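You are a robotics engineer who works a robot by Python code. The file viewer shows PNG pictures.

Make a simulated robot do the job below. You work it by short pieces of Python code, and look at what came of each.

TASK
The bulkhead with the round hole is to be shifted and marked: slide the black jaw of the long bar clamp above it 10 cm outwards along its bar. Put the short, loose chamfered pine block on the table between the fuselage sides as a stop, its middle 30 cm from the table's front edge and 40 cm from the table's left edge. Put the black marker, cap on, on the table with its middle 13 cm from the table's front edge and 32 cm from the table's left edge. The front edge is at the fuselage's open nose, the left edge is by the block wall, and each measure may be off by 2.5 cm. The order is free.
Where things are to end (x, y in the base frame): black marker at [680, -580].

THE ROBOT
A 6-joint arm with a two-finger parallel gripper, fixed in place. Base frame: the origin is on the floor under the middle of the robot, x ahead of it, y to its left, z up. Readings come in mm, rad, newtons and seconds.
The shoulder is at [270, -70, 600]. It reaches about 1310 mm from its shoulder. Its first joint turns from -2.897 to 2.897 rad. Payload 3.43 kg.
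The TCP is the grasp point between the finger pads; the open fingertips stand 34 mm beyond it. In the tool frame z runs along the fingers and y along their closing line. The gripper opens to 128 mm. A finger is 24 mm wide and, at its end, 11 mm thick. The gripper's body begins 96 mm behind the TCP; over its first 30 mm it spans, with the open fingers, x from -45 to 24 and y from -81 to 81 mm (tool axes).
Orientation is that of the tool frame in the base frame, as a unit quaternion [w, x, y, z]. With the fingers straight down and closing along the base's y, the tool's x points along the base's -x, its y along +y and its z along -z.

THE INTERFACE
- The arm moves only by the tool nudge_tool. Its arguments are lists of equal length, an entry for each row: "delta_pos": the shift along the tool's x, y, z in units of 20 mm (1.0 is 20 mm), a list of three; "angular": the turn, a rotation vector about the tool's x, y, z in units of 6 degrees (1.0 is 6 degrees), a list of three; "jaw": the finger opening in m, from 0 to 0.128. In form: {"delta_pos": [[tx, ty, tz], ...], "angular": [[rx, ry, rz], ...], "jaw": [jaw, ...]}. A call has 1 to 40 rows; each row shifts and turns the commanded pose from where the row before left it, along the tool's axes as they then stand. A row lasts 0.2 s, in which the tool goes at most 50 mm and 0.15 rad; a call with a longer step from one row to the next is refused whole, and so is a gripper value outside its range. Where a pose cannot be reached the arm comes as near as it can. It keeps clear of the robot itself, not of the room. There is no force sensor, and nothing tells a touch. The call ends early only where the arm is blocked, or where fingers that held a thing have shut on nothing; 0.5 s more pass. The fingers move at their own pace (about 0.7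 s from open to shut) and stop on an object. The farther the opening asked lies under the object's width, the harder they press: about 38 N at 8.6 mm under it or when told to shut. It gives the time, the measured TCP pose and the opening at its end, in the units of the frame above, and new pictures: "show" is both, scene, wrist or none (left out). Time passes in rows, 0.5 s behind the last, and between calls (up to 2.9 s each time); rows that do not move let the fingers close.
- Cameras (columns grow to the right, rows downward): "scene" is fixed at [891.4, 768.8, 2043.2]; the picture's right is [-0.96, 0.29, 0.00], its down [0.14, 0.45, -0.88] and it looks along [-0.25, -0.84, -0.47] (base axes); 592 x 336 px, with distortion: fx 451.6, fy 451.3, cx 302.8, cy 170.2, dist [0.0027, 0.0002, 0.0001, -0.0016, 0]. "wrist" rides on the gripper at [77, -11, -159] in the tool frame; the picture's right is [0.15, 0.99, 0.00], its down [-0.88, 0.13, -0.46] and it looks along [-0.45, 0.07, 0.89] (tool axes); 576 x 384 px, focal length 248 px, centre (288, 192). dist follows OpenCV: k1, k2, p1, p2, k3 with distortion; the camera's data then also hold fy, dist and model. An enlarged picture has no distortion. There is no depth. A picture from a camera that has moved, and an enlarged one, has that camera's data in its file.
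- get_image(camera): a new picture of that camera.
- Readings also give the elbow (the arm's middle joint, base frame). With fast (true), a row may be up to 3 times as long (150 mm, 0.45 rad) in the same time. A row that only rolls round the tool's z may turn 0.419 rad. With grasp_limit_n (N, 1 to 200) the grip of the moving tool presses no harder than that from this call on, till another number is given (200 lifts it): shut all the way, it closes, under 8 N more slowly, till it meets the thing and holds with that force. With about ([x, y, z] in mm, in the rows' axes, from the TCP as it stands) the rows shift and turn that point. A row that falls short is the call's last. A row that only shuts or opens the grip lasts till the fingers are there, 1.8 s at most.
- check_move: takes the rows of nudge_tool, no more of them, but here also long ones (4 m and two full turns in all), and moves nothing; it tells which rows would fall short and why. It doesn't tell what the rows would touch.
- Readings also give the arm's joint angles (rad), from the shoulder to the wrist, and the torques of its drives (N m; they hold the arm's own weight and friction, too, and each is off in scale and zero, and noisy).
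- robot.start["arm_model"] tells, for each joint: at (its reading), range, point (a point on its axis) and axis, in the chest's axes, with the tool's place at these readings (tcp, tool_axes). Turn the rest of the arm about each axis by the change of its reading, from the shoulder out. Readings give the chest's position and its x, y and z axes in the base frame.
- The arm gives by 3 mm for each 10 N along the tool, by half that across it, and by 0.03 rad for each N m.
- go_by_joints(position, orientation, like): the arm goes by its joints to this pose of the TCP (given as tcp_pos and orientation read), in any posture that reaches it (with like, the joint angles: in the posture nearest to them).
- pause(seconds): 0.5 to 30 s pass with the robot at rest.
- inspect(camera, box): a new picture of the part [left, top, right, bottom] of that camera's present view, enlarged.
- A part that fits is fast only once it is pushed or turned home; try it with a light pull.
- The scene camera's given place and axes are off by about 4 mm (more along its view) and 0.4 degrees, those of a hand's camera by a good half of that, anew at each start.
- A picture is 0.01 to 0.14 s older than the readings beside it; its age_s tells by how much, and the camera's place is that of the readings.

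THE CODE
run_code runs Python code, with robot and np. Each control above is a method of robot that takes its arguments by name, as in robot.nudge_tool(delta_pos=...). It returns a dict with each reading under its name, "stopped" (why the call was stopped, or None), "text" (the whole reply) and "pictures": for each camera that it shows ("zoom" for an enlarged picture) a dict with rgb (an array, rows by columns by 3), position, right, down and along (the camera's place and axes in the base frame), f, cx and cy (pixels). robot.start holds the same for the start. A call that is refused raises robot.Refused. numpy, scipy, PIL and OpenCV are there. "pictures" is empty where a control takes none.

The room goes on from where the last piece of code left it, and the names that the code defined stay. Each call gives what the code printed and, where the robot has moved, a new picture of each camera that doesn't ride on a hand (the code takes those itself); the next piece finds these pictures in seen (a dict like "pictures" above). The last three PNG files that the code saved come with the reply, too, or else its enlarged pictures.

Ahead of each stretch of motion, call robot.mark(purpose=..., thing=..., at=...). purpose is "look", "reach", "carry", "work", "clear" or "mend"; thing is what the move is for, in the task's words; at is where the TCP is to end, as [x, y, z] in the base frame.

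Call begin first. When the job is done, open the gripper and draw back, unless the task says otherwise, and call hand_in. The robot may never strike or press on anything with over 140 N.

Request:
begin()

```text
The code runs in /workdir/runs/start0.
clock: 0.0
tcp_pos: [993.3, -67.4, 925.7]
orientation: [-0.001, 0.0, 1.0, 0.0]
opening: 128.0
joint angles: [-0.003, 0.342, 0.0, 1.204, 0.0, 1.593, 0.003]
joint torques: [2.97, -38.41, 2.77, -15.62, 0.28, -0.31, -0.83]
elbow: [507.7, -68.0, 1125.6]
chest position: [271.8, -0.9, 598.9]
chest axes: [[1.0, 0.0, -0.0019], [0.0, 1.0, 0.0007], [0.0019, -0.0007, 1.0]]
at 0 s; pictures: scene
```

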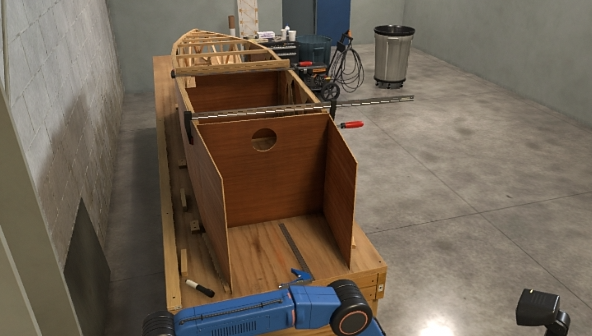

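```python
import numpy as np, json
from PIL import Image
s=robot.start
for k,v in s.items():
    if k not in('pictures','text'): print(k,v)
print(s['text'])
r=robot.get_image(camera='scene'); p=r['pictures']['scene']
print({k:v for k,v in p.items() if k!='rgb'})
Image.fromarray(p['rgb']).resize((1776,1008),Image.LANCZOS).save('scene.png')
r=robot.get_image(camera='wrist'); w=r['pictures']['wrist']
print({k:v for k,v in w.items() if k!='rgb'})
Image.fromarray(w['rgb']).resize((1152,768),Image.LANCZOS).save('wrist.png')
```

```text
stopped None
clock 0.0
tcp_pos [993.3, -67.4, 925.7]
orientation [-0.001, 0.0, 1.0, 0.0]
opening 128.0
joint angles [-0.003, 0.342, 0.0, 1.204, 0.0, 1.593, 0.003]
joint torques [2.97, -38.41, 2.77, -15.62, 0.28, -0.31, -0.83]
elbow [507.7, -68.0, 1125.6]
chest position [271.8, -0.9, 598.9]
chest axes [[1.0, 0.0, -0.0019], [0.0, 1.0, 0.0007], [0.0019, -0.0007, 1.0]]
arm_model {'at': [-0.00384, 0.34278, 0.0, 1.20463, -0.00017, 1.59331, 0.00401], 'range': [[-2.86234, 2.86234], [-1.46608, 2.05949], [0.0, 0.0], [0.03491, 2.56563], [-2.86234, 2.86234], [-2.00713, 2.00713], [-3.00197, 3.00197]], 'point': [[-0.8, -69.7, -163.2], [-1.2, -69.6, 1.8], [56.2, -69.2, 163.6], [232.5, -68.3, 526.2], [387.3, -67.7, 575.1], [718.8, -66.4, 583.5], [719.0, -66.4, 513.5]], 'axis': [[0.0019, -0.0007, -1.0], [-0.0039, 1.0, -0.0007], [0.0, 0.0, 0.0], [-0.0039, 1.0, -0.0007], [0.9997, 0.0039, 0.0254], [-0.0039, 1.0, -0.0008], [0.0029, -0.0008, -1.0]], 'slides': [False, False, False, False, False, False, False], 'tcp': [719.5, -66.6, 332.5], 'tool_axes': [[-1.0, 0.0, -0.0029], [0.0, 1.0, -0.0008], [0.0029, -0.0008, -1.0]]}
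clock: 0.0
tcp_pos: [993.3, -67.4, 925.7]
orientation: [-0.001, 0.0, 1.0, 0.0]
opening: 128.0
joint angles: [-0.003, 0.342, 0.0, 1.204, 0.0, 1.593, 0.003]
joint torques: [2.97, -38.41, 2.77, -15.62, 0.28, -0.31, -0.83]
elbow: [507.7, -68.0, 1125.6]
chest position: [271.8, -0.9, 598.9]
chest axes: [[1.0, 0.0, -0.0019], [0.0, 1.0, 0.0007], [0.0019, -0.0007, 1.0]]
{'position': array([ 891.4,  768.8, 2043.2]), 'right': array([-0.9578,  0.2873,  0.    ]), 'down': array([ 0.1357,  0.4525, -0.8814]), 'along': array([-0.2532, -0.8442, -0.4724]), 'f': 451.6, 'cx': 302.8, 'cy': 170.2, 'fy': 451.3, 'dist': array([ 0.0027,  0.0002,  0.0001, -0.0016,  0.    ]), 'model': 'radial', 'age_s': 0.072}
{'position': array([ 917.6,  -81.5, 1082.9]), 'right': array([-0.1461,  0.9892,  0.0019]), 'down': array([0.8806, 0.1291, 0.4559]), 'along': array([ 0.4508,  0.0682, -0.89  ]), 'f': 247.5, 'cx': 288.0, 'cy': 192.0, 'age_s': 0.026}
at 0 s; pictures: scene.png, wrist.png
```

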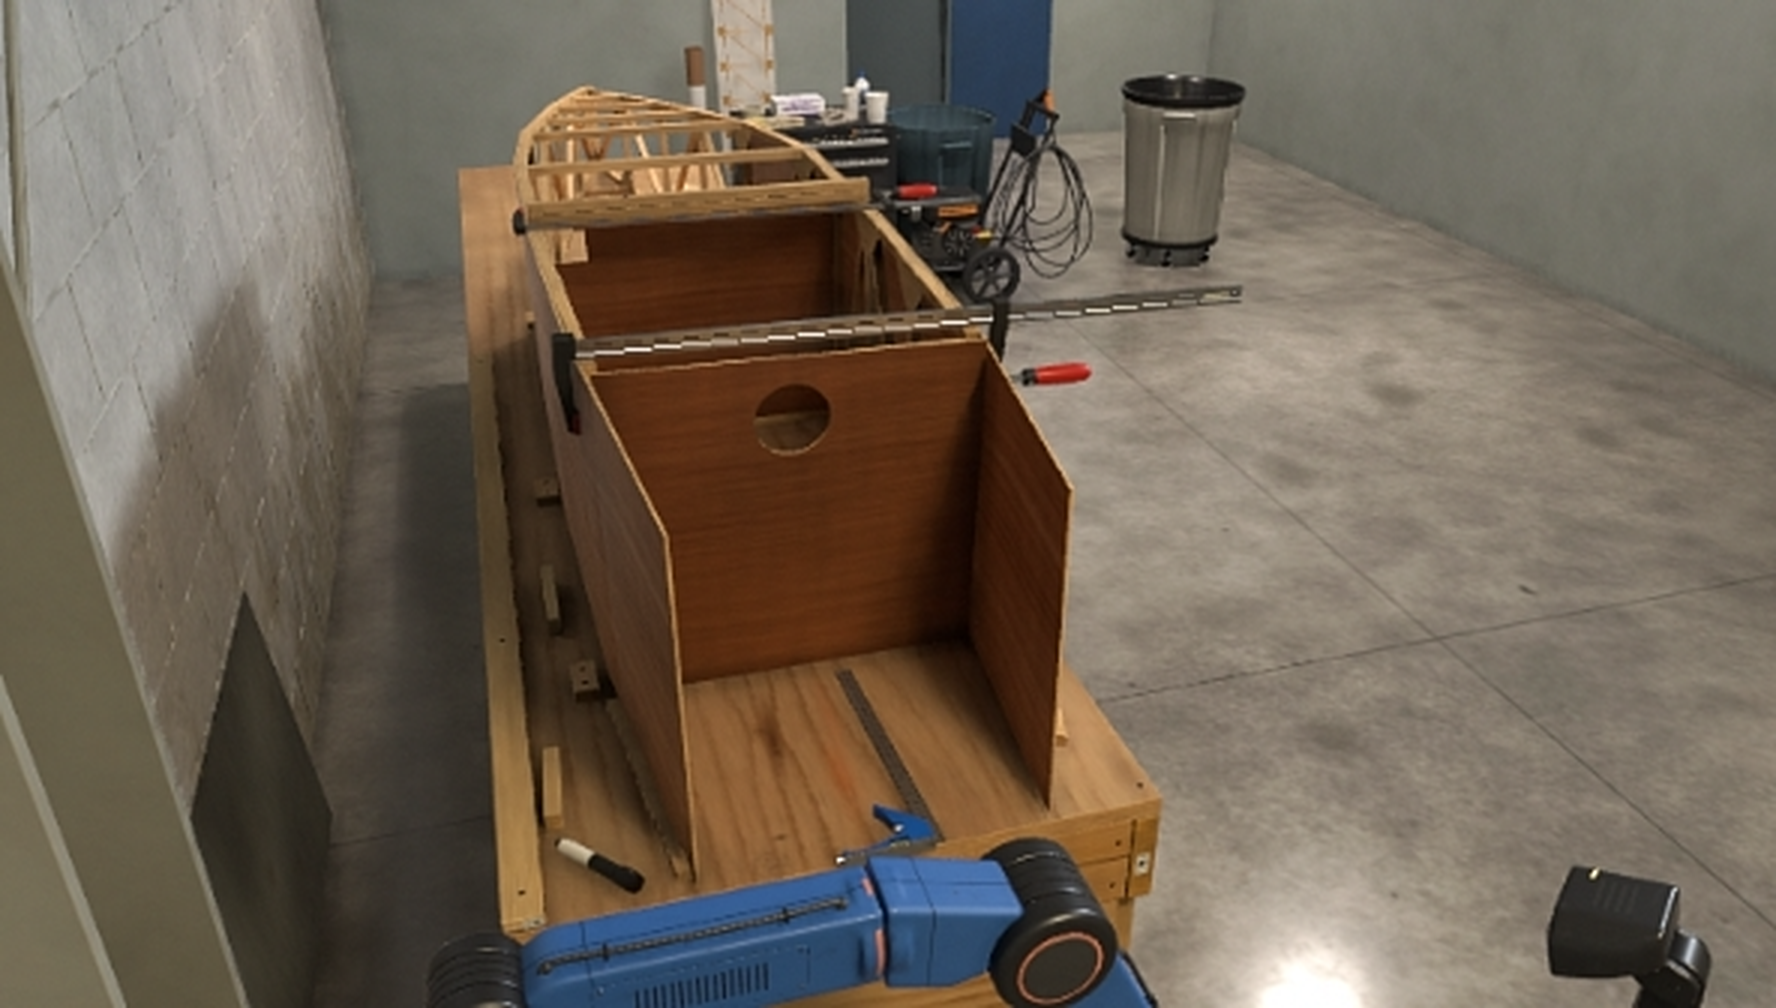

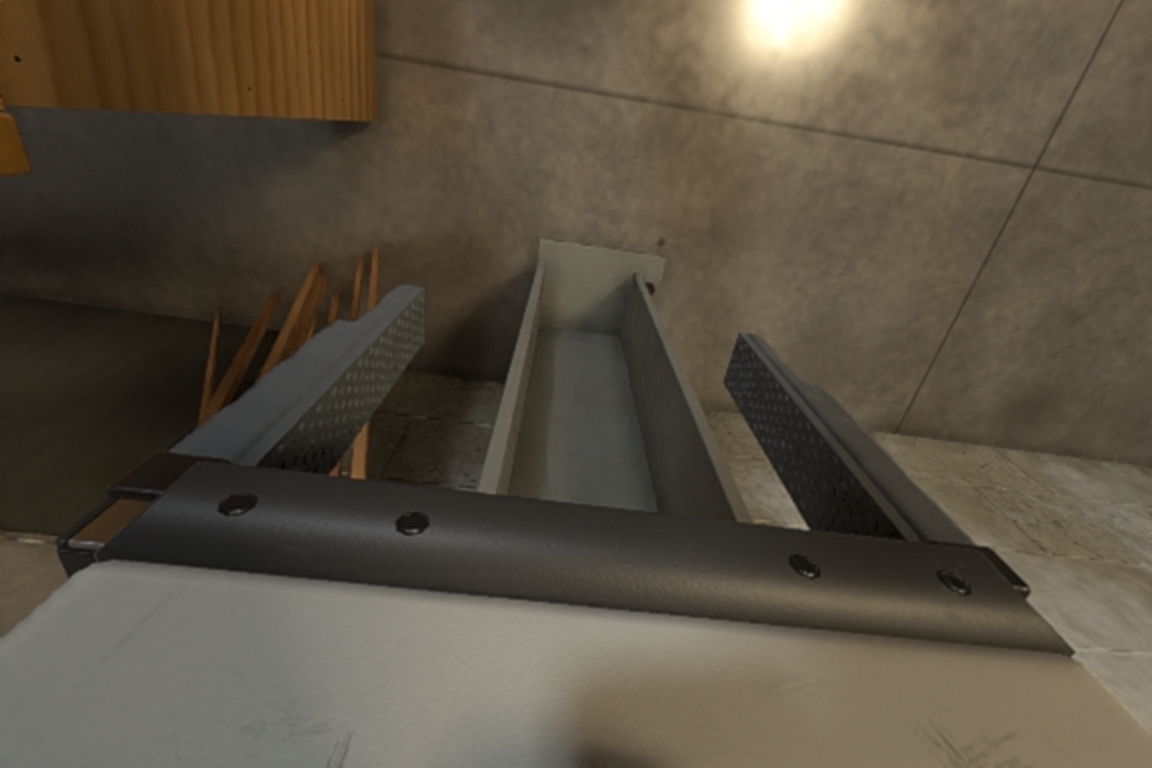

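```python
Z={}
def zoom(name,box,cam='scene'):
    r=robot.inspect(camera=cam,box=box); z=r['pictures']['zoom']; Z[name]=z
    print(name,z['rgb'].shape,{k:v for k,v in z.items() if k!='rgb'})
    im=Image.fromarray(z['rgb']); 
    im.save(name+'.png'); return z
zoom('a',[150,230,250,320]); zoom('b',[150,150,230,250]); zoom('c',[300,80,380,140])
```

```text
a (335, 592, 3) {'position': array([ 891.4,  768.8, 2043.2]), 'right': array([-0.9578,  0.2873,  0.    ]), 'down': array([ 0.1357,  0.4525, -0.8814]), 'along': array([-0.2532, -0.8442, -0.4724]), 'f': 1679.2, 'cx': 677.2, 'cy': -222.3, 'age_s': 0.072}
b (335, 592, 3) {'position': array([ 891.4,  768.8, 2043.2]), 'right': array([-0.9578,  0.2873,  0.    ]), 'down': array([ 0.1357,  0.4525, -0.8814]), 'along': array([-0.2532, -0.8442, -0.4724]), 'f': 1510.8, 'cx': 672.7, 'cy': 67.5, 'age_s': 0.072}
c (335, 592, 3) {'position': array([ 891.4,  768.8, 2043.2]), 'right': array([-0.9578,  0.2873,  0.    ]), 'down': array([ 0.1357,  0.4525, -0.8814]), 'along': array([-0.2532, -0.8442, -0.4724]), 'f': 2515.3, 'cx': 88.5, 'cy': 502.9, 'age_s': 0.072}
at 0 s; pictures: a.png, b.png, c.png
```

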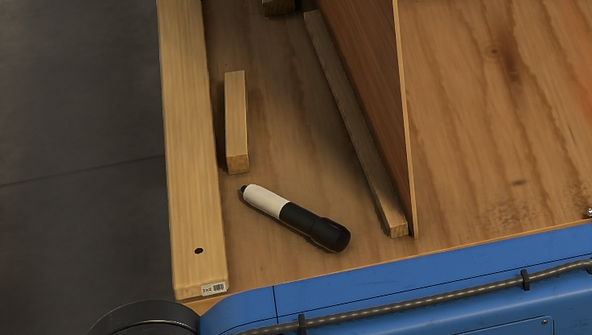

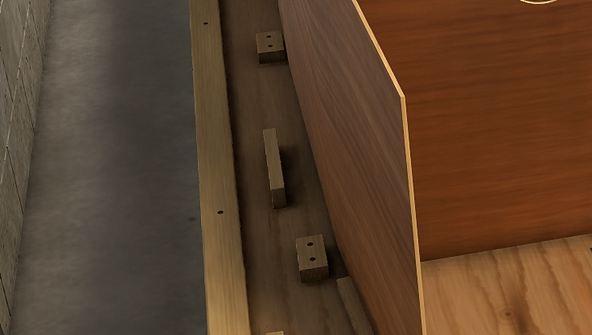

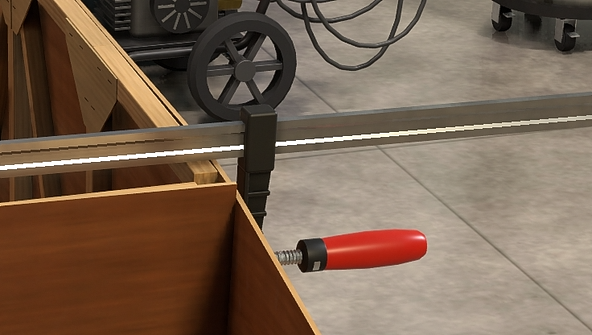

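```python
def zoom(name,box,cam='scene',k=2):
    r=robot.inspect(camera=cam,box=box); z=r['pictures']['zoom']; Z[name]=z
    print(name,z['rgb'].shape,z['f'],z['cx'],z['cy'])
    im=Image.fromarray(z['rgb']); im=im.resize((im.width*k,im.height*k),Image.LANCZOS)
    im.save(name+'.png'); return z
zoom('d',[150,240,225,296]); zoom('e',[305,225,405,281]); zoom('f',[240,245,340,301])
```

```text
d (335, 592, 3) 2700.0 983.8 -417.2
e (335, 592, 3) 2670.8 -13.2 -323.0
f (335, 592, 3) 2675.2 371.4 -441.8
at 0 s; pictures: d.png, e.png, f.png
```

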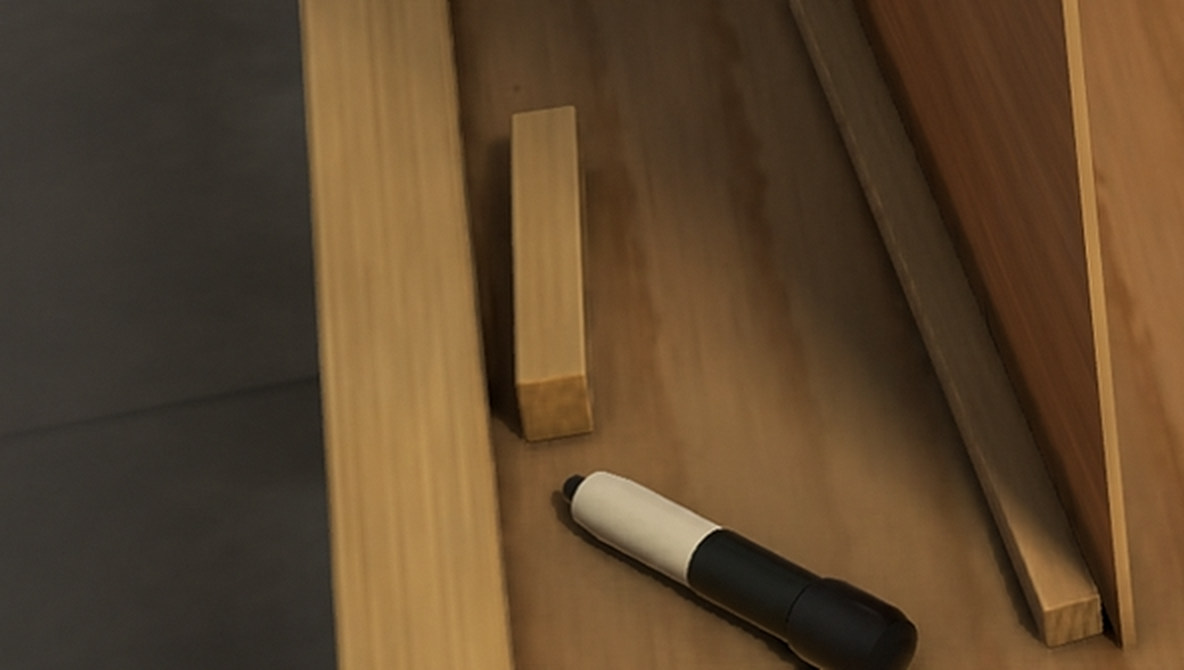

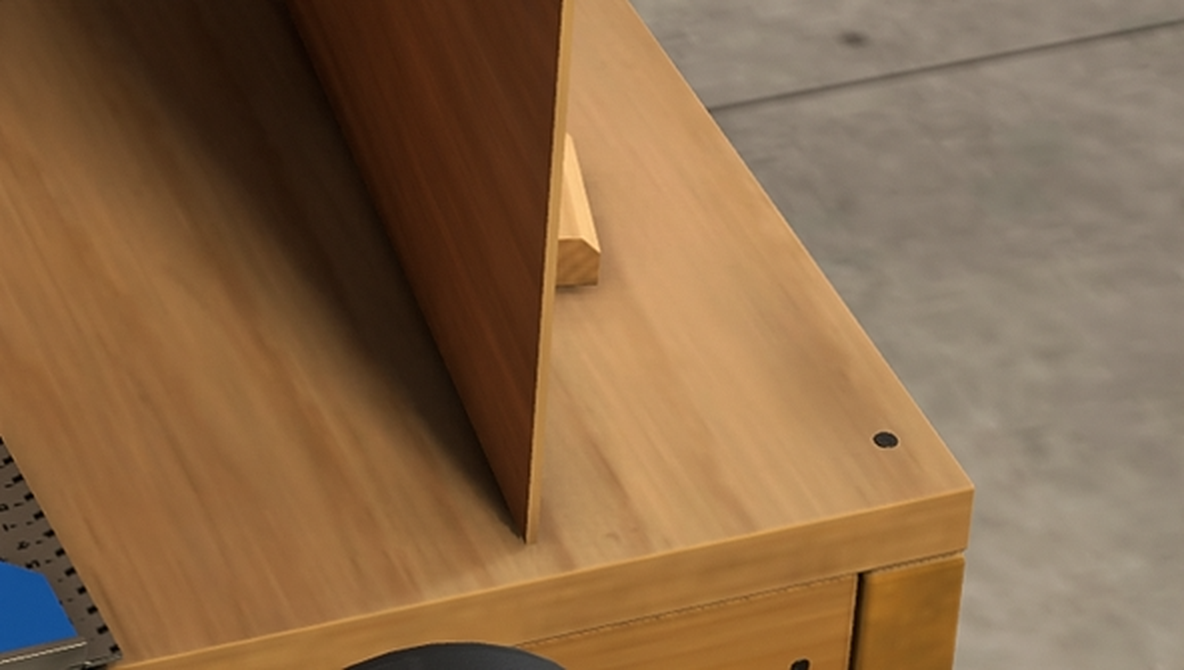

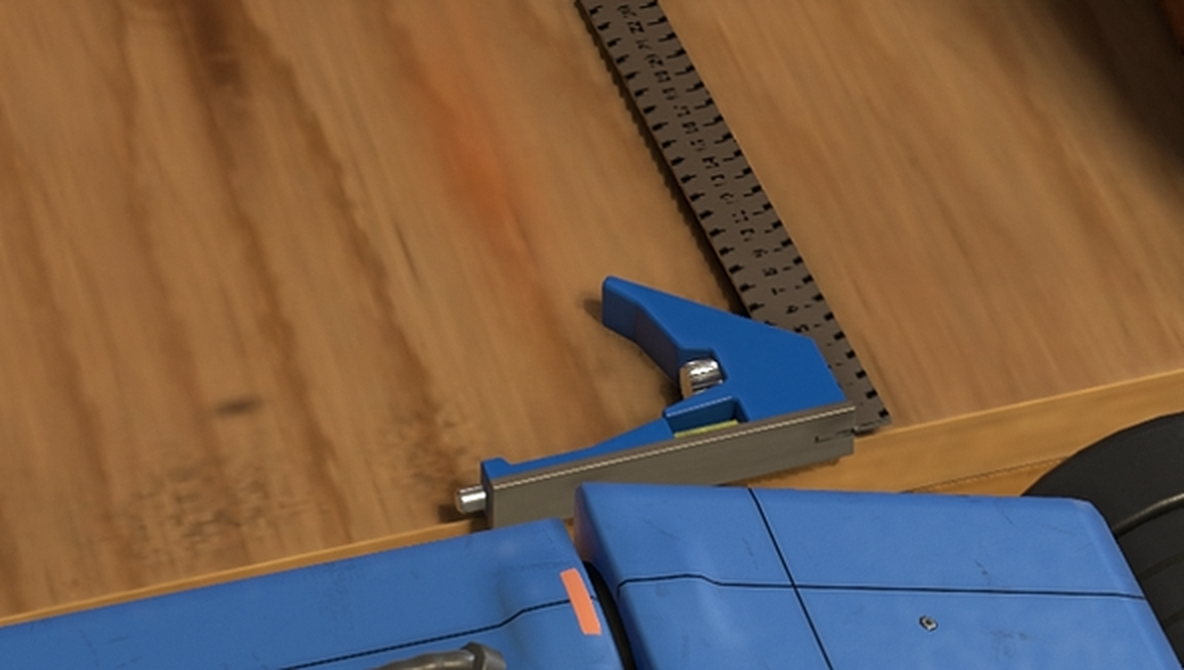

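```python
def ray(c,u,v,k=1):
    u=(u+0.5)/k-0.5 if k!=1 else u; v=(v+0.5)/k-0.5 if k!=1 else v
    d=np.array(c['along'])+np.array(c['right'])*(u-c['cx'])/c['f']+np.array(c['down'])*(v-c['cy'])/c.get('fy',c['f'])
    return np.array(c['position'],float),d/np.linalg.norm(d)
def hit(c,u,v,val,ax=2,k=1):
    o,d=ray(c,u,v,k); return o+d*(val-o[ax])/d[ax]
def proj(c,P,k=1):
    d=np.array(P,float)-c['position']; z=d@c['along']
    return np.array([(c['cx']+c['f']*(d@c['right'])/z+0.5)*k-0.5,(c['cy']+c.get('fy',c['f'])*(d@c['down'])/z+0.5)*k-0.5])
np.set_printoptions(precision=1,suppress=True)
print('front edge y=-450')
for n,u,v in[('e',973,488),('e',120,664),('f',1184,368),('f',0,617)]:
    print(hit(Z[n],u,v,-450,1,2))
print(hit(Z['a'],182,304,-450,1),hit(Z['a'],182,304,1000,0))
print(hit(p,459,170,1000,0,3))
for H in (800,850,900):
    print(H)
    for n,u,v in[('e',973,488),('e',629,0),('e',120,664),('f',1184,368),('f',0,617)]:
        print(hit(Z[n],u,v,H,2,2))
    print(hit(Z['a'],182,304,H),hit(p,459,170,H,2,3))
```

```text
front edge y=-450
[ 183.2 -450.   885.9]
[ 477.9 -450.   886.5]
[ 379.2 -450.   886.2]
[ 759.3 -450.   885.1]
[1002.6 -450.   883.9] [1000.  -421.9  910.7]
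[ 1000.  -2925.6  1166.8]
800
[ 130.7 -540.4  800. ]
[ 130.7 -851.   800. ]
[ 447.  -541.1  800. ]
[ 341.1 -540.8  800. ]
[ 749.6 -539.6  800. ]
[1010.6 -538.3  800. ] [ 1045.4 -4471.6   800. ]
850
[ 161.3 -487.8  850. ]
[ 161.3 -785.9  850. ]
[ 464.9 -488.4  850. ]
[ 363.2 -488.1  850. ]
[ 755.3 -487.   850. ]
[1005.8 -485.7  850. ] [ 1039.3 -4260.9   850. ]
900
[ 191.9 -435.1  900. ]
[ 191.9 -720.7  900. ]
[ 482.8 -435.7  900. ]
[ 385.3 -435.4  900. ]
[ 761.  -434.3  900. ]
[1001.  -433.1  900. ] [ 1033.1 -4050.1   900. ]
at 0 s; pictures: none, as the robot has not moved
```

```python
H=885.5
print('right nose',hit(Z['e'],531,541,H,2,2),'left nose',hit(Z['d'],1128,645,H,2,2))
print('bulk BR',hit(p,970,640,H,2,3),'bulk B',hit(p,683,682,H,2,3))
print('block corner',hit(Z['e'],598,285,H,2,2))
print('marker', hit(Z['a'],241,188,H+12),hit(Z['a'],347,241,H+14))
print('stick',[hit(Z['d'],*q,H,2,2) for q in [(526,440),(593,431)]])
print('long stick',[hit(Z['d'],*q,H,2,2) for q in [(1047,647),(1103,634)]])
print('ruler',hit(Z['f'],890,420,H,2,2),hit(p,845,672,H,2,3),hit(Z['f'],604,325,H,2,2),hit(Z['f'],490,528,H,2,2))
zoom('g',[300,85,380,130]); zoom('h',[170,90,430,200]); zoom('i',[325,230,385,262])
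```

```text
right nose [ 331.9 -467.8  885.5] left nose [ 782.7 -471.9  885.5]
bulk BR [ 301.8 -872.9  885.5] bulk B [ 740.4 -888.9  885.5]
block corner [ 259.9 -584.7  885.5]
marker [ 939.3 -577.6  897.5] [ 847.6 -471.2  899.5]
stick [array([ 950.3, -616.7,  885.5]), array([ 929.8, -614.9,  885.5])]
long stick [array([ 806.1, -478.1,  885.5]), array([ 789.2, -478.7,  885.5])]
ruler [ 476.2 -454.7  885.5] [ 506.9 -845.4  885.5] [ 550.6 -523.5  885.5] [ 608.8 -444.1  885.5]
g (335, 592, 3) 3339.8 20.6 631.2
h (335, 592, 3) 1028.4 301.8 224.6
i (335, 592, 3) 4450.1 -218.7 -580.3
at 0 s; pictures: g.png, h.png, i.png
```

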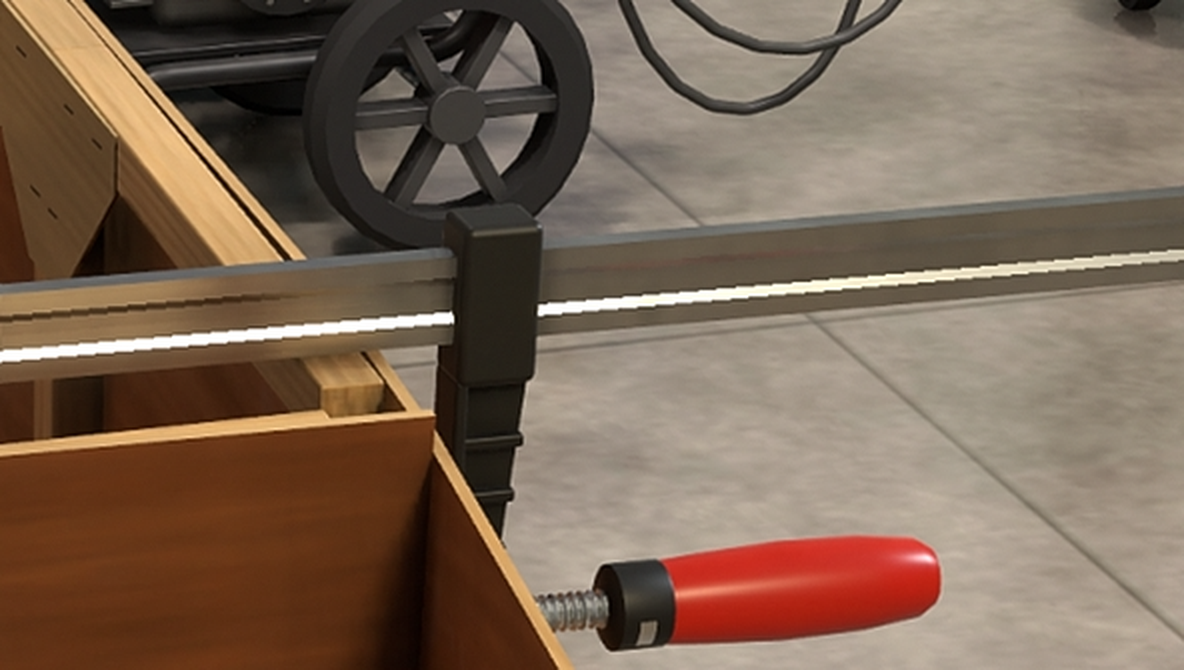

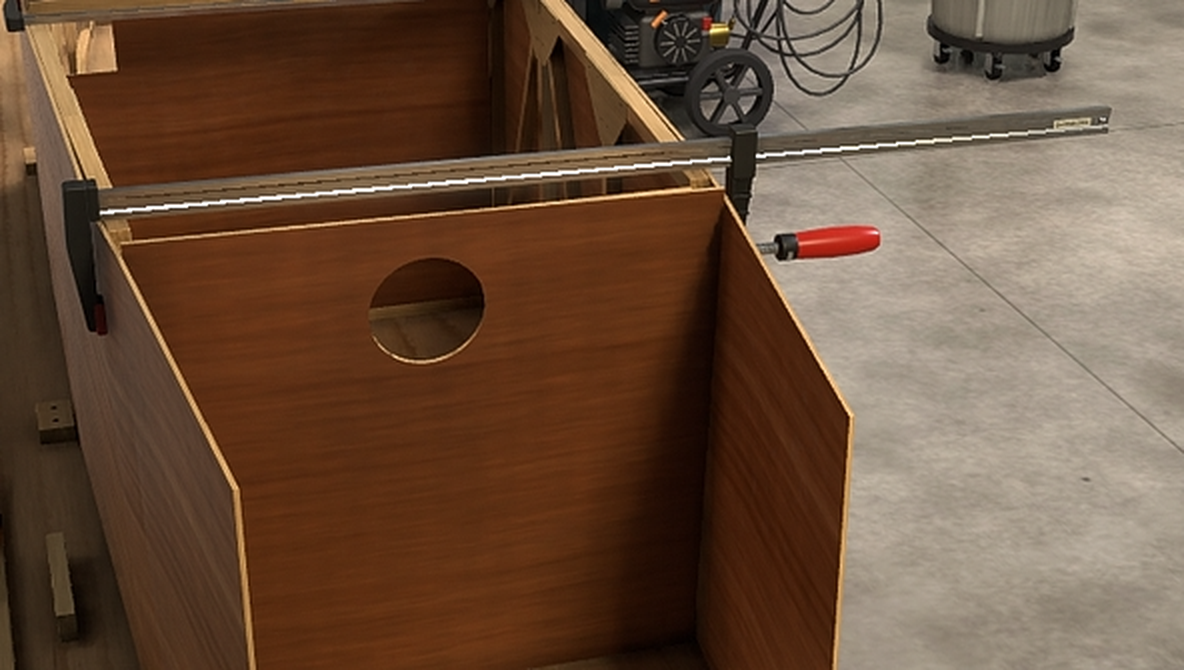

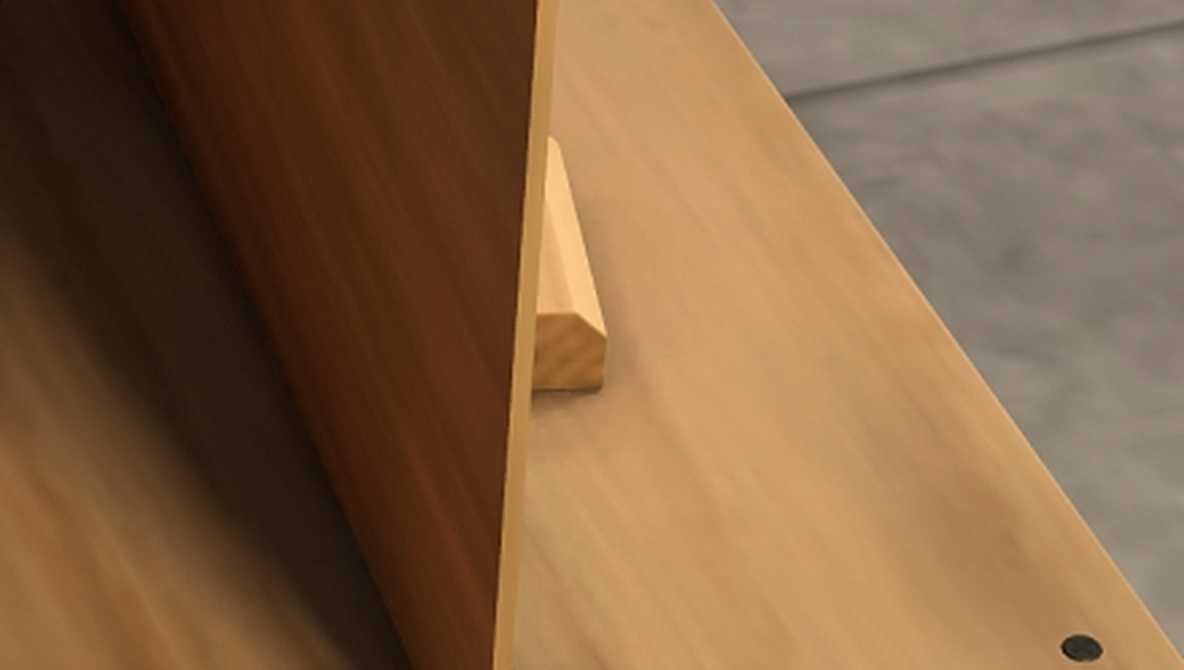

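```python
h=Z['h']
print('right nose top',hit(h,851,415,-468,1,2),'left nose top',hit(h,236,490,-472,1,2))
print('bulk BR',hit(h,697,643,H,2,2))
for y in(-875,-890):
  print('bulk TR',hit(h,723,191,y,1,2),'TL',hit(h,121,245,y,1,2))
i=Z['i']
A=hit(i,603,390,H,2,2);print(A,hit(i,533,392,H,2,2))
print(hit(i,607,338,A[1],1,2),hit(i,577,313,A[1]+2,1,2))
zc=hit(i,607,338,A[1],1,2)[2]
print(hit(i,558,146,zc,2,2))
e=Z['e']
print('wall inner bottom',[hit(e,*q,H,2,2) for q in [(525,541),(400,268),(280,0)]])
for y in (-900,-920,-940):
    print(y,[hit(h,*q,y,1,2) for q in [(98,190),(98,220),(730,135),(730,165),(1110,107),(1110,133),(880,238)]])
```

```text
right nose top [ 330.8 -468.  1350.9] left nose top [ 780.7 -472.  1358. ]
bulk BR [ 299.9 -875.7  885.5]
bulk TR [ 286.2 -875.  1371.3] TL [ 819.7 -875.  1382.3]
bulk TR [ 280.7 -890.  1365.2] TL [ 819.  -890.  1376.2]
[ 259.8 -584.8  885.5] [ 274.  -588.4  885.5]
[ 259.7 -584.8  899. ] [ 267.8 -582.8  908.7]
[ 244.2 -649.1  899. ]
wall inner bottom [array([ 333.8, -468.4,  885.5]), array([ 322.2, -613.3,  885.5]), array([ 308.2, -777.2,  885.5])]
-900 [array([ 831.9, -900. , 1423.2]), array([ 834.9, -900. , 1396.8]), array([ 271.8, -900. , 1414.4]), array([ 271. , -900. , 1385.6]), array([-113.9, -900. , 1403.3]), array([-117.3, -900. , 1376.9]), array([ 116.7, -900. , 1295.8])]
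-920 [array([ 831.2, -920. , 1415.8]), array([ 834.2, -920. , 1389. ]), array([ 264.4, -920. , 1406.9]), array([ 263.5, -920. , 1377.7]), array([-125.9, -920. , 1395.6]), array([-129.4, -920. , 1368.9]), array([ 107.4, -920. , 1286.9])]
-940 [array([ 830.5, -940. , 1408.4]), array([ 833.6, -940. , 1381.3]), array([ 257. , -940. , 1399.4]), array([ 256.1, -940. , 1369.9]), array([-138. , -940. , 1387.9]), array([-141.5, -940. , 1360.9]), array([  98.1, -940. , 1277.9])]
at 0 s; pictures: none, as the robot has not moved
```

```python
from scipy.spatial.transform import Rotation as Rot, Slerp
from scipy.optimize import least_squares
from PIL import ImageDraw
am=s['arm_model']; CP=np.array(s['chest position']); CA=np.array(s['chest axes']).T
q0=np.array(am['at']); PT=np.array(am['point']); AX=np.array(am['axis']); RNG=np.array(am['range'])
def fk(q):
    R=np.eye(3); t=np.zeros(3); pts=[]; axs=[]
    for j in range(7):
        pts.append(CP+CA@(R@PT[j]+t)); axs.append(CA@R@AX[j])
        if j==2: continue
        Rj=Rot.from_rotvec(AX[j]/np.linalg.norm(AX[j])*(q[j]-q0[j])).as_matrix()
        t=t+R@(PT[j]-Rj@PT[j]); R=R@Rj
    return CP+CA@(R@np.array(am['tcp'])+t), CA@R@np.array(am['tool_axes']).T, np.array(pts), np.array(axs)
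P,R,pts,axs=fk(s['joint angles']); print(P,pts)
z=zoom('j',[130,250,400,336])
im=Image.open('j.png'); d=ImageDraw.Draw(im)
for q in pts:
    u,v=proj(z,q,2); d.ellipse([u-4,v-4,u+4,v+4],fill='red')
im.save('j.png')
def raydist(c,u,v,A,B,k=1):
    o,dd=ray(c,u,v,k); n=np.cross(dd,B-A); n/=np.linalg.norm(n); return (o-A)@n
for uv in [(560,920),(700,893),(860,866),(900,856),(980,860),(900,982),(980,978)]:
    print(uv,raydist(p,*uv,pts[4],pts[5],3))
for uv in [(428,975),(450,938),(490,934),(520,945)]:
    o,dd=ray(p,*uv,3); print(uv,np.linalg.norm(np.cross(pts[5]-o,dd)))
```

```text
[991.9 -68.3 930.9] [[ 270.7  -70.5  435.7]
 [ 270.6  -70.5  600.7]
 [ 328.2  -70.3  762.4]
 [ 504.9  -69.8 1124.8]
 [ 659.7  -69.3 1173.6]
 [ 991.2  -68.3 1181.9]
 [ 991.4  -68.3 1111.9]]
j (335, 592, 3) 991.4 378.3 -40.8
(560, 920) 52.46811517150058
(700, 893) 52.697917786457005
(860, 866) 49.758128033038275
(900, 856) 51.72656839354328
(980, 860) 35.29385944630603
(900, 982) -51.432858461741866
(980, 978) -62.17163838597352
(428, 975) 54.105247341488095
(450, 938) 60.666912895359296
(490, 934) 52.17312214029507
(520, 945) 47.260102159951366
at 0 s; pictures: j.png
```

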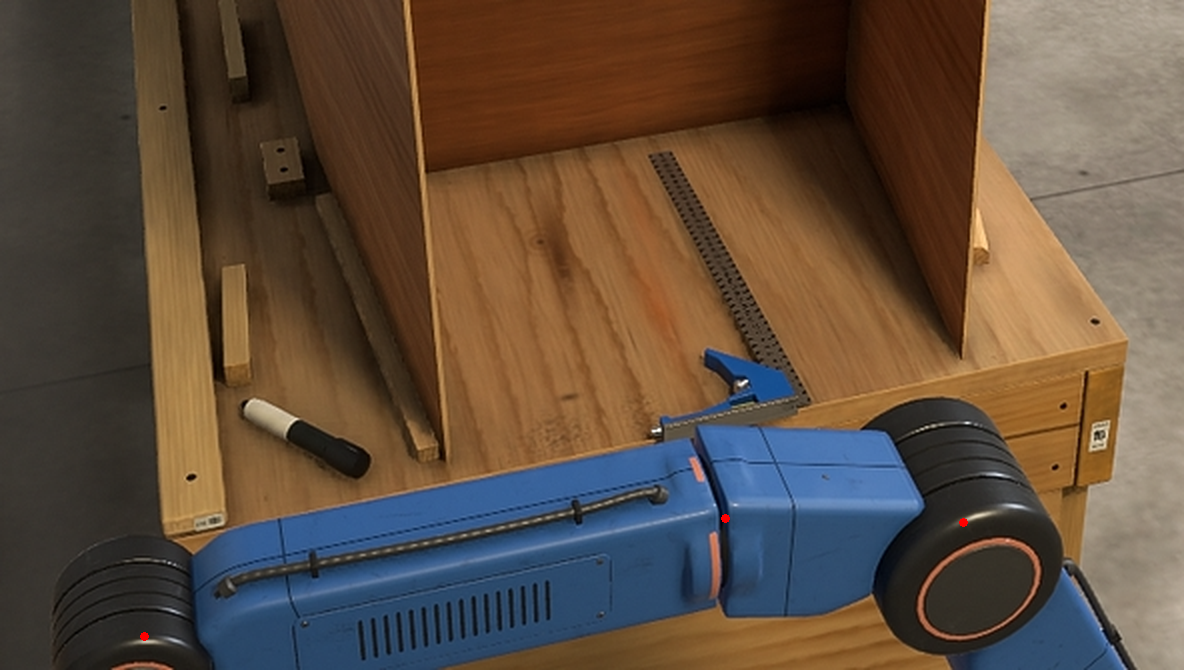

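```python
IDX=[0,1,3,4,5,6]
def ik(P,R,seed):
    def f(x):
        q=np.zeros(7); q[IDX]=x; p_,R_,_,_=fk(q)
        return np.r_[(p_-P)/200,Rot.from_matrix(R_@R.T).as_rotvec()]
    x0=np.clip(np.array(seed)[IDX],RNG[IDX,0]+1e-4,RNG[IDX,1]-1e-4)
    r=least_squares(f,x0,bounds=(RNG[IDX,0],RNG[IDX,1]),xtol=1e-5,ftol=1e-6)
    q=np.zeros(7); q[IDX]=r.x; return q,np.linalg.norm(r.fun)*200
def boxd(X,c,Rb,hs):
    d=np.abs((X-c)@Rb)-hs; return np.linalg.norm(np.maximum(d,0),axis=1)+np.minimum(d.max(1),0)
def wall(a,b,z0,z1,t):
    a=np.array(a,float);b=np.array(b,float);u=(b-a)/np.linalg.norm(b-a)
    return (np.r_[(a+b)/2,(z0+z1)/2],np.array([[u[0],-u[1],0],[u[1],u[0],0],[0,0,1]]),np.array([np.linalg.norm(b-a)/2,t/2,(z1-z0)/2]))
OB={'R':wall((331,-468),(280,-1050),H,1372,6),'L':wall((782,-472),(835,-1050),H,1378,6),'bulk':wall((295,-880),(820,-890),H,1378,8),
    'table':wall((592,-450),(592,-2000),0,H,820),'bar':wall((-125,-915),(835,-915),1370,1415,12),'handle':wall((105,-915),(280,-915),1272,1308,34),
    'square':wall((475,-485),(620,-485),H,H+25,90),'rail':wall((984,-450),(984,-2000),H,H+25,40)}
def grid(xs,ys,zs): return np.array([[x,y,z] for x in xs for y in ys for z in zs],float)
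BODY=grid(np.linspace(-45,24,4),np.linspace(-81,81,9),[-96,-126,-160])
def clear(q,jaw=128):
    P,R,pts,axs=fk(q); parts={}
    parts['fore']=(np.r_[np.linspace(pts[3],pts[4],6),np.linspace(pts[4],pts[5],16)],55)
    parts['upper']=(np.linspace(pts[1],pts[3],12),70)
    parts['wrist']=(pts[5][None],62); parts['flange']=(np.linspace(pts[5],P-R[:,2]*150,5),48)
    parts['body']=(P+BODY@R.T,0); parts['cam']=(P+np.array([[77,-31,-165],[77,9,-165]])@R.T,30)
    parts['fing']=(P+np.r_[grid([-12,12],[-jaw/2-11,jaw/2+11,-jaw/2,jaw/2],[34]),grid([-12,12],[-jaw/2-20,jaw/2+20],[-20,-60,-96])]@R.T,0)
    out=[]
    for n,(X,r) in parts.items():
        for m,b in OB.items(): out.append((round(float(boxd(X,*b).min()-r),1),n,m))
    return sorted(out)
R0=np.array([[-1,0,0],[0,1,0],[0,0,-1.]]).T
def ori(az,pitch=0,roll=0):
    # az: base heading of the tool's x (camera side); pitch>0: wrist leans to the camera side; roll>0: wrist leans to tool +y
    return Rot.from_euler('z',az-180,degrees=True).as_matrix()@R0@Rot.from_euler('x',roll,degrees=True).as_matrix()@Rot.from_euler('y',-pitch,degrees=True).as_matrix()
print(ori(130,20,0)[:,2]*-251,ori(130,0,15)[:,2]*-251)
qs=np.array(s['joint angles'])
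for az in(130,122):
  for pi in(-10,0,10,20):
    for ro in(8,12,16):
        R=ori(az,pi,ro); P=np.array([893,-524,H+12])-R[:,2]*26
        q,e=ik(P,R,qs); print(az,pi,ro,np.round(q,2),round(e,1),[c for c in clear(q,45) if c[2]!='table'][:3])
z=zoom('m',[178,272,222,302])
```

```text
[-55.2  65.8 235.9] [ 49.8  41.8 242.4]
130 -10 8 [ 0.6  0.6  0.   0.9 -0.1  1.9  0.3] 0.0 [(-13.7, 'fore', 'L'), (32.1, 'fing', 'rail'), (46.3, 'cam', 'L')]
130 -10 12 [ 0.6  0.6  0.   0.8 -0.2  1.9  0.3] 0.0 [(0.8, 'fore', 'L'), (28.3, 'fing', 'rail'), (57.5, 'body', 'L')]
130 -10 16 [ 0.6  0.6  0.   0.8 -0.2  2.   0.3] 0.0 [(14.7, 'fore', 'L'), (24.5, 'fing', 'rail'), (65.6, 'body', 'L')]
130 0 8 [ 0.6  0.5  0.   1.  -0.1  1.7  0.3] 0.0 [(-2.4, 'fore', 'L'), (25.5, 'cam', 'L'), (37.2, 'body', 'L')]
130 0 12 [ 0.6  0.5  0.   1.  -0.2  1.7  0.3] 0.0 [(12.8, 'fore', 'L'), (33.4, 'fing', 'rail'), (36.9, 'cam', 'L')]
130 0 16 [ 0.5  0.5  0.   1.  -0.3  1.7  0.3] 0.0 [(27.8, 'fore', 'L'), (29.6, 'fing', 'rail'), (49.0, 'cam', 'L')]
130 10 8 [ 0.6  0.4  0.   1.2 -0.2  1.4  0.3] 0.0 [(9.4, 'fore', 'L'), (12.8, 'cam', 'L'), (24.6, 'body', 'L')]
130 10 12 [ 0.5  0.4  0.   1.2 -0.2  1.5  0.3] 0.0 [(25.1, 'cam', 'L'), (25.1, 'fore', 'L'), (32.0, 'body', 'L')]
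130 10 16 [ 0.5  0.4  0.   1.2 -0.3  1.5  0.3] 0.0 [(34.3, 'fing', 'rail'), (37.5, 'cam', 'L'), (39.5, 'body', 'L')]
130 20 8 [ 0.6  0.3  0.   1.4 -0.2  1.2  0.3] 0.0 [(6.8, 'body', 'L'), (18.7, 'cam', 'L'), (21.1, 'fore', 'L')]
130 20 12 [ 0.5  0.3  0.   1.3 -0.3  1.3  0.4] 0.0 [(17.0, 'body', 'L'), (28.0, 'cam', 'L'), (37.0, 'fore', 'L')]
130 20 16 [ 0.5  0.3  0.   1.3 -0.4  1.3  0.4] 0.0 [(26.3, 'body', 'L'), (37.7, 'cam', 'L'), (38.0, 'fing', 'rail')]
122 -10 8 [ 0.6  0.6  0.   0.8 -0.1  1.9  0.4] 0.0 [(-20.0, 'fore', 'L'), (31.0, 'fing', 'rail'), (45.5, 'body', 'L')]
122 -10 12 [ 0.6  0.6  0.   0.8 -0.1  2.   0.4] 0.0 [(-5.5, 'fore', 'L'), (27.0, 'fing', 'rail'), (54.0, 'body', 'L')]
122 -10 16 [ 0.6  0.6  0.   0.8 -0.2  2.   0.4] 0.0 [(6.3, 'fore', 'L'), (23.1, 'fing', 'rail'), (62.8, 'body', 'L')]
122 0 8 [ 0.6  0.5  0.   1.  -0.1  1.7  0.4] 0.0 [(-3.9, 'fore', 'L'), (34.6, 'cam', 'L'), (35.5, 'body', 'L')]
122 0 12 [ 0.6  0.5  0.   1.  -0.2  1.7  0.4] 0.0 [(11.0, 'fore', 'L'), (31.4, 'fing', 'rail'), (43.9, 'body', 'L')]
122 0 16 [ 0.5  0.5  0.   1.  -0.2  1.8  0.4] 0.0 [(23.9, 'fore', 'L'), (27.4, 'fing', 'rail'), (52.5, 'body', 'L')]
122 10 8 [ 0.6  0.4  0.   1.2 -0.2  1.5  0.5] 0.0 [(13.2, 'fore', 'L'), (25.4, 'body', 'L'), (28.0, 'cam', 'L')]
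122 10 12 [ 0.5  0.4  0.   1.2 -0.3  1.5  0.5] 0.0 [(28.0, 'fore', 'L'), (33.4, 'body', 'L'), (35.3, 'fing', 'rail')]
122 10 16 [ 0.5  0.4  0.   1.1 -0.3  1.6  0.5] 0.0 [(31.2, 'fing', 'rail'), (41.6, 'body', 'L'), (41.6, 'fore', 'L')]
122 20 8 [ 0.5  0.3  0.   1.3 -0.3  1.3  0.5] 0.0 [(13.1, 'body', 'L'), (31.0, 'fore', 'L'), (35.4, 'cam', 'L')]
122 20 12 [ 0.5  0.3  0.   1.3 -0.3  1.3  0.5] 0.0 [(22.9, 'body', 'L'), (36.4, 'fing', 'rail'), (44.7, 'cam', 'L')]
122 20 16 [ 0.5  0.3  0.   1.3 -0.4  1.4  0.5] 0.0 [(30.5, 'body', 'L'), (34.6, 'fing', 'rail'), (54.4, 'cam', 'L')]
m (335, 592, 3) 5037.4 1440.4 -1135.0
at 0 s; pictures: m.png
```

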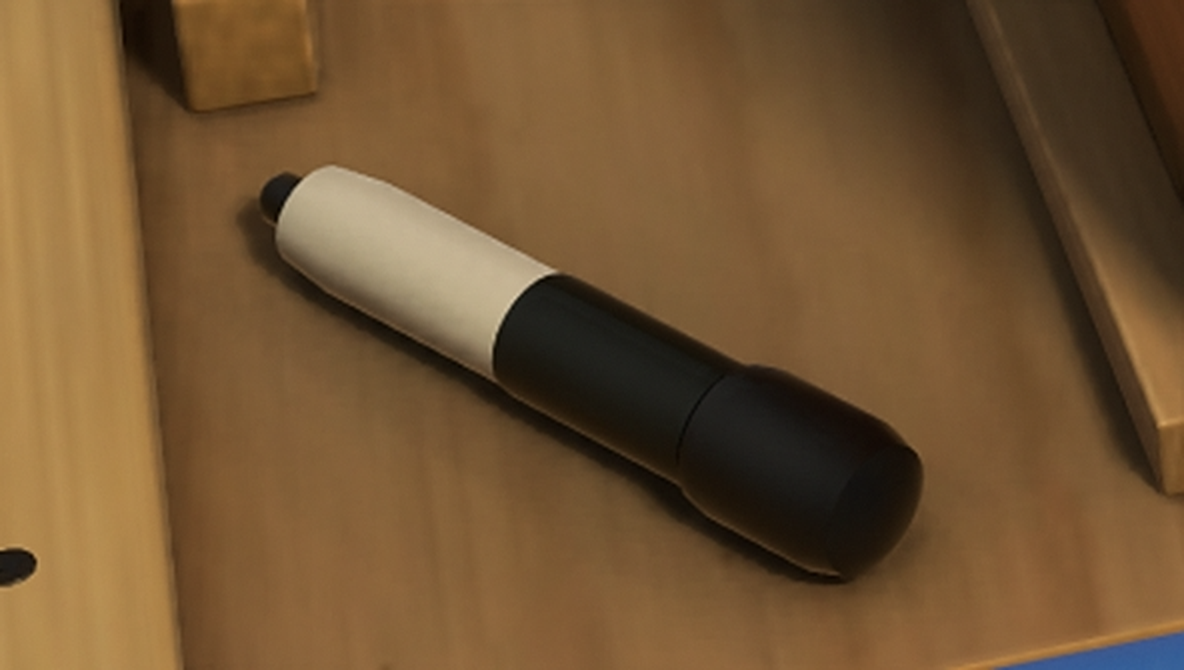

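```python
from scipy.interpolate import PchipInterpolator
def q2R(q): return Rot.from_quat([q[1],q[2],q[3],q[0]]).as_matrix()
ST={'P':np.array(s['tcp_pos']),'R':q2R(s['orientation']),'jaw':128.,'q':qs,'r':s}
def plan(wps,step=42,rstep=0.13):
    # wps: (P,R,jaw); smooth path through them, eased at both ends
    Ps=[ST['P']]+[np.array(w[0],float) for w in wps]; Rs=[ST['R']]+[w[1] for w in wps]; J=[ST['jaw']]+[w[2] for w in wps]
    L=[max(np.linalg.norm(Ps[k+1]-Ps[k])/step,Rot.from_matrix(Rs[k].T@Rs[k+1]).magnitude()/rstep,1e-3) for k in range(len(wps))]
    T=np.r_[0,np.cumsum(L)]; fp=PchipInterpolator(T,np.array(Ps)); fr=Slerp(T,Rot.from_matrix(Rs))
    tt=np.linspace(0,T[-1],600); pp=fp(tt); rr=fr(tt)
    ds=np.maximum(np.linalg.norm(np.diff(pp,axis=0),axis=1)/step,(rr[:-1].inv()*rr[1:]).magnitude()/rstep)+1e-9; S=np.r_[0,np.cumsum(ds)]
    n=1
    while True:
        w_=np.minimum(1,np.minimum(np.arange(1,n+1),np.arange(n,0,-1))/2.5)
        if w_.sum()>=S[-1]: break
        n+=1
    t=np.clip(np.interp(np.cumsum(w_)/w_.sum()*S[-1],S,tt),0,T[-1])
    return [(fp(a),fr(a).as_matrix(),float(np.interp(a,T,J))) for a in t]
def rows(path):
    P,R=ST['P'],ST['R']; D=[];A=[];J=[]
    for p_,r_,j in path:
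        D.append((R.T@(p_-P)/20).tolist()); A.append((Rot.from_matrix(R.T@r_).as_rotvec(degrees=True)/6).tolist()); J.append(min(0.128,max(0,j/1000))); P,R=p_,r_
    return dict(delta_pos=D,angular=A,jaw=J)
def audit(path,every=1,skip=()):
    q=ST['q']; worst=1e9
    for k,(p_,r_,j) in enumerate(path):
        q,e=ik(p_,r_,q); c=[x for x in clear(q,j) if x[1:] not in skip]; worst=min(worst,c[0][0]) if e<2 else -999
        if k%every==0 or k==len(path)-1: print(k,p_,np.round(q[IDX],2).tolist(),round(e,1),c[:2])
    print('worst',worst); return worst
def upd(r):
    ST['r']=r; ST['q']=np.array(r['joint angles'])
    print('t',r['clock'],'stopped',r['stopped'],'tcp',r['tcp_pos'],'cmd',ST['P'],'rot err',Rot.from_matrix(ST['R'].T@q2R(r['orientation'])).as_rotvec(degrees=True),'open',r['opening'],'q',r['joint angles'],'tq',r['joint torques'])
def run(path,**kw):
    r=robot.nudge_tool(**rows(path),**kw); ST['P'],ST['R'],ST['jaw']=path[-1]; upd(r)
    if r['stopped']: print(r['text'])
    return r
def grip(j,**kw): return run([(ST['P'],ST['R'],j)],**kw)
def wr(name,k=2):
    c=robot.get_image(camera='wrist')['pictures']['wrist']; Z[name]=c
    Image.fromarray(c['rgb']).resize((576*k,384*k),Image.LANCZOS).save(name+'.png'); return c
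m=Z['m']; e1=hit(m,272,192,H+11,2,2); e2=hit(m,878,512,H+13,2,2); MC=(e1+e2)/2; print(e1,e2,MC,np.degrees(np.arctan2(*(e2-e1)[1::-1])))
RM=ori(129,12,12); PM=MC-RM[:,2]*29
pre=PM-RM[:,2]*70
path=plan([((945,-330,1010),ori(140,10,10),70),(pre,RM,50)])
wst=audit(path); print(robot.check_move(**rows(path))['text'])
if wst>15:
    robot.mark(purpose='reach',thing='black marker',at=PM.tolist()); run(path); wr('w1')
```

```text
[ 938.1 -578.5  896.5] [ 851.  -472.9  898.5] [ 894.5 -525.7  897.5] 129.5382397752593
0 [991.6 -81.2 933.7] [0.01, 0.34, 1.2, -0.01, 1.6, 0.03] 0.0 [(289.6, 'fing', 'rail'), (294.4, 'fing', 'table')]
1 [ 987.8 -109.3  949. ] [0.04, 0.33, 1.18, -0.04, 1.61, 0.07] 0.0 [(268.4, 'fing', 'rail'), (270.2, 'fing', 'table')]
2 [ 982.2 -145.2  966.4] [0.08, 0.33, 1.15, -0.07, 1.63, 0.12] 0.0 [(236.7, 'fing', 'rail'), (240.8, 'fing', 'table')]
3 [ 975.8 -181.9  981.4] [0.12, 0.32, 1.13, -0.1, 1.64, 0.17] 0.0 [(206.4, 'fing', 'rail'), (213.1, 'fing', 'table')]
4 [ 968.7 -219.5  993.8] [0.16, 0.32, 1.11, -0.13, 1.65, 0.22] 0.0 [(177.6, 'fing', 'rail'), (187.1, 'fing', 'table')]
5 [ 960.8 -257.9 1002.9] [0.21, 0.32, 1.1, -0.17, 1.66, 0.27] 0.0 [(151.0, 'fing', 'rail'), (162.9, 'fing', 'table')]
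6 [ 952.4 -296.8 1008.5] [0.25, 0.32, 1.09, -0.2, 1.65, 0.32] 0.0 [(127.3, 'fing', 'rail'), (140.4, 'fing', 'table')]
7 [ 943.6 -336.  1010. ] [0.3, 0.32, 1.08, -0.23, 1.64, 0.37] 0.0 [(107.4, 'fing', 'rail'), (120.1, 'fing', 'table')]
8 [ 933.9 -375.1 1009.2] [0.35, 0.33, 1.07, -0.24, 1.63, 0.36] 0.0 [(92.3, 'fing', 'rail'), (104.6, 'fing', 'table')]
9 [ 923.1 -413.7 1006.7] [0.4, 0.34, 1.06, -0.25, 1.63, 0.35] 0.0 [(72.7, 'fing', 'rail'), (78.0, 'body', 'L')]
10 [ 911.6 -452.  1001.8] [0.45, 0.36, 1.06, -0.26, 1.61, 0.34] 0.0 [(53.3, 'body', 'L'), (56.0, 'fing', 'rail')]
11 [ 902.  -482.1  995.9] [0.49, 0.37, 1.06, -0.27, 1.6, 0.34] 0.0 [(40.9, 'body', 'L'), (54.9, 'fing', 'rail')]
12 [ 897.2 -497.   992.2] [0.51, 0.37, 1.05, -0.27, 1.59, 0.34] 0.0 [(34.8, 'body', 'L'), (43.8, 'cam', 'L')]
worst 34.8
every row is in reach
t 4.2 stopped None tcp [894.6, -499.3, 997.2] cmd [ 897.2 -497.   992.2] rot err [-0.2  0.1 -0. ] open 48.7 q [0.513, 0.367, 0.0, 1.042, -0.265, 1.604, 0.328] tq [2.83, -38.74, 1.99, -15.5, -0.02, -0.6, -0.78]
at 4 s; pictures: scene, w1.png
```

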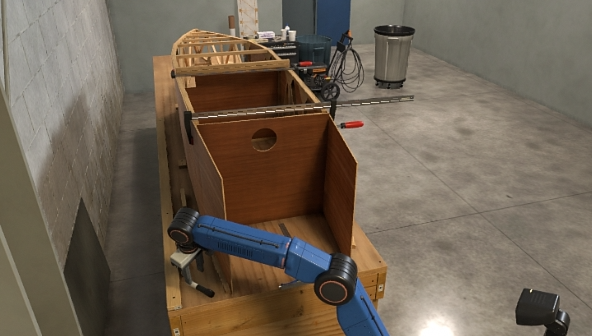

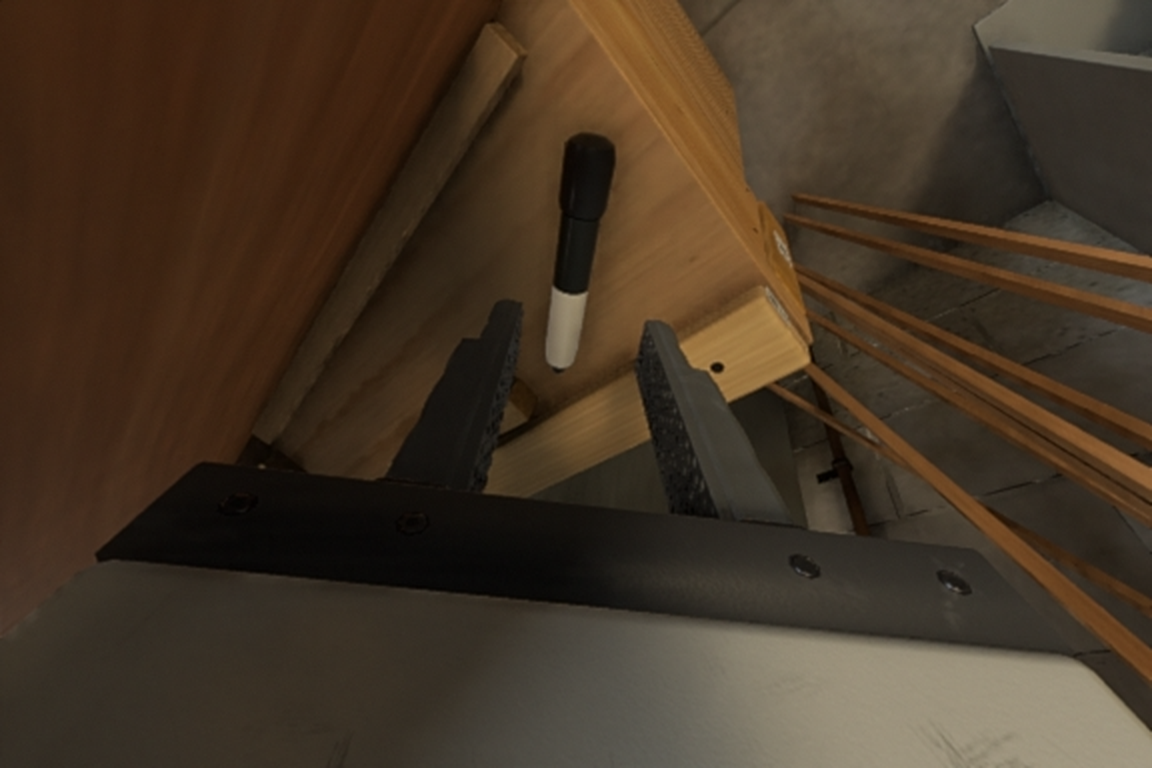

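```python
print(fk(ST['q'])[0])
def tri(*rs):
    A=np.zeros((3,3));b=np.zeros(3)
    for o,d in rs: M=np.eye(3)-np.outer(d,d);A+=M;b+=M@o
    X=np.linalg.solve(A,b); return X,[round(float(np.linalg.norm(np.cross(X-o,d))),1) for o,d in rs]
w1=Z['w1']; print(w1['position'], q2R(ST['r']['orientation']).T@(w1['position']-ST['r']['tcp_pos']))
print('screw',tri(ray(w1,717,367,2),ray(Z['a'],198.5,250.5)))
print('tip',tri(ray(w1,558,370,2),ray(m,278,195,2)))
zoom('w1a',[220,0,420,200],'wrist'); zoom('s1',[150,195,270,305])
```

```text
[ 893.6 -496.8 1001.4]
[ 841.5 -405.1 1134.3] [  75.9  -10.4 -156.9]
screw (array([ 980.4, -498.3,  895.5]), [4.7, 4.7])
tip (array([ 934.4, -588.1,  882.9]), [4.7, 4.7])
w1a (384, 576, 3) 475.3 226.6 368.6
s1 (335, 592, 3) 1373.2 577.5 -75.3
at 4 s; pictures: w1a.png, s1.png
```

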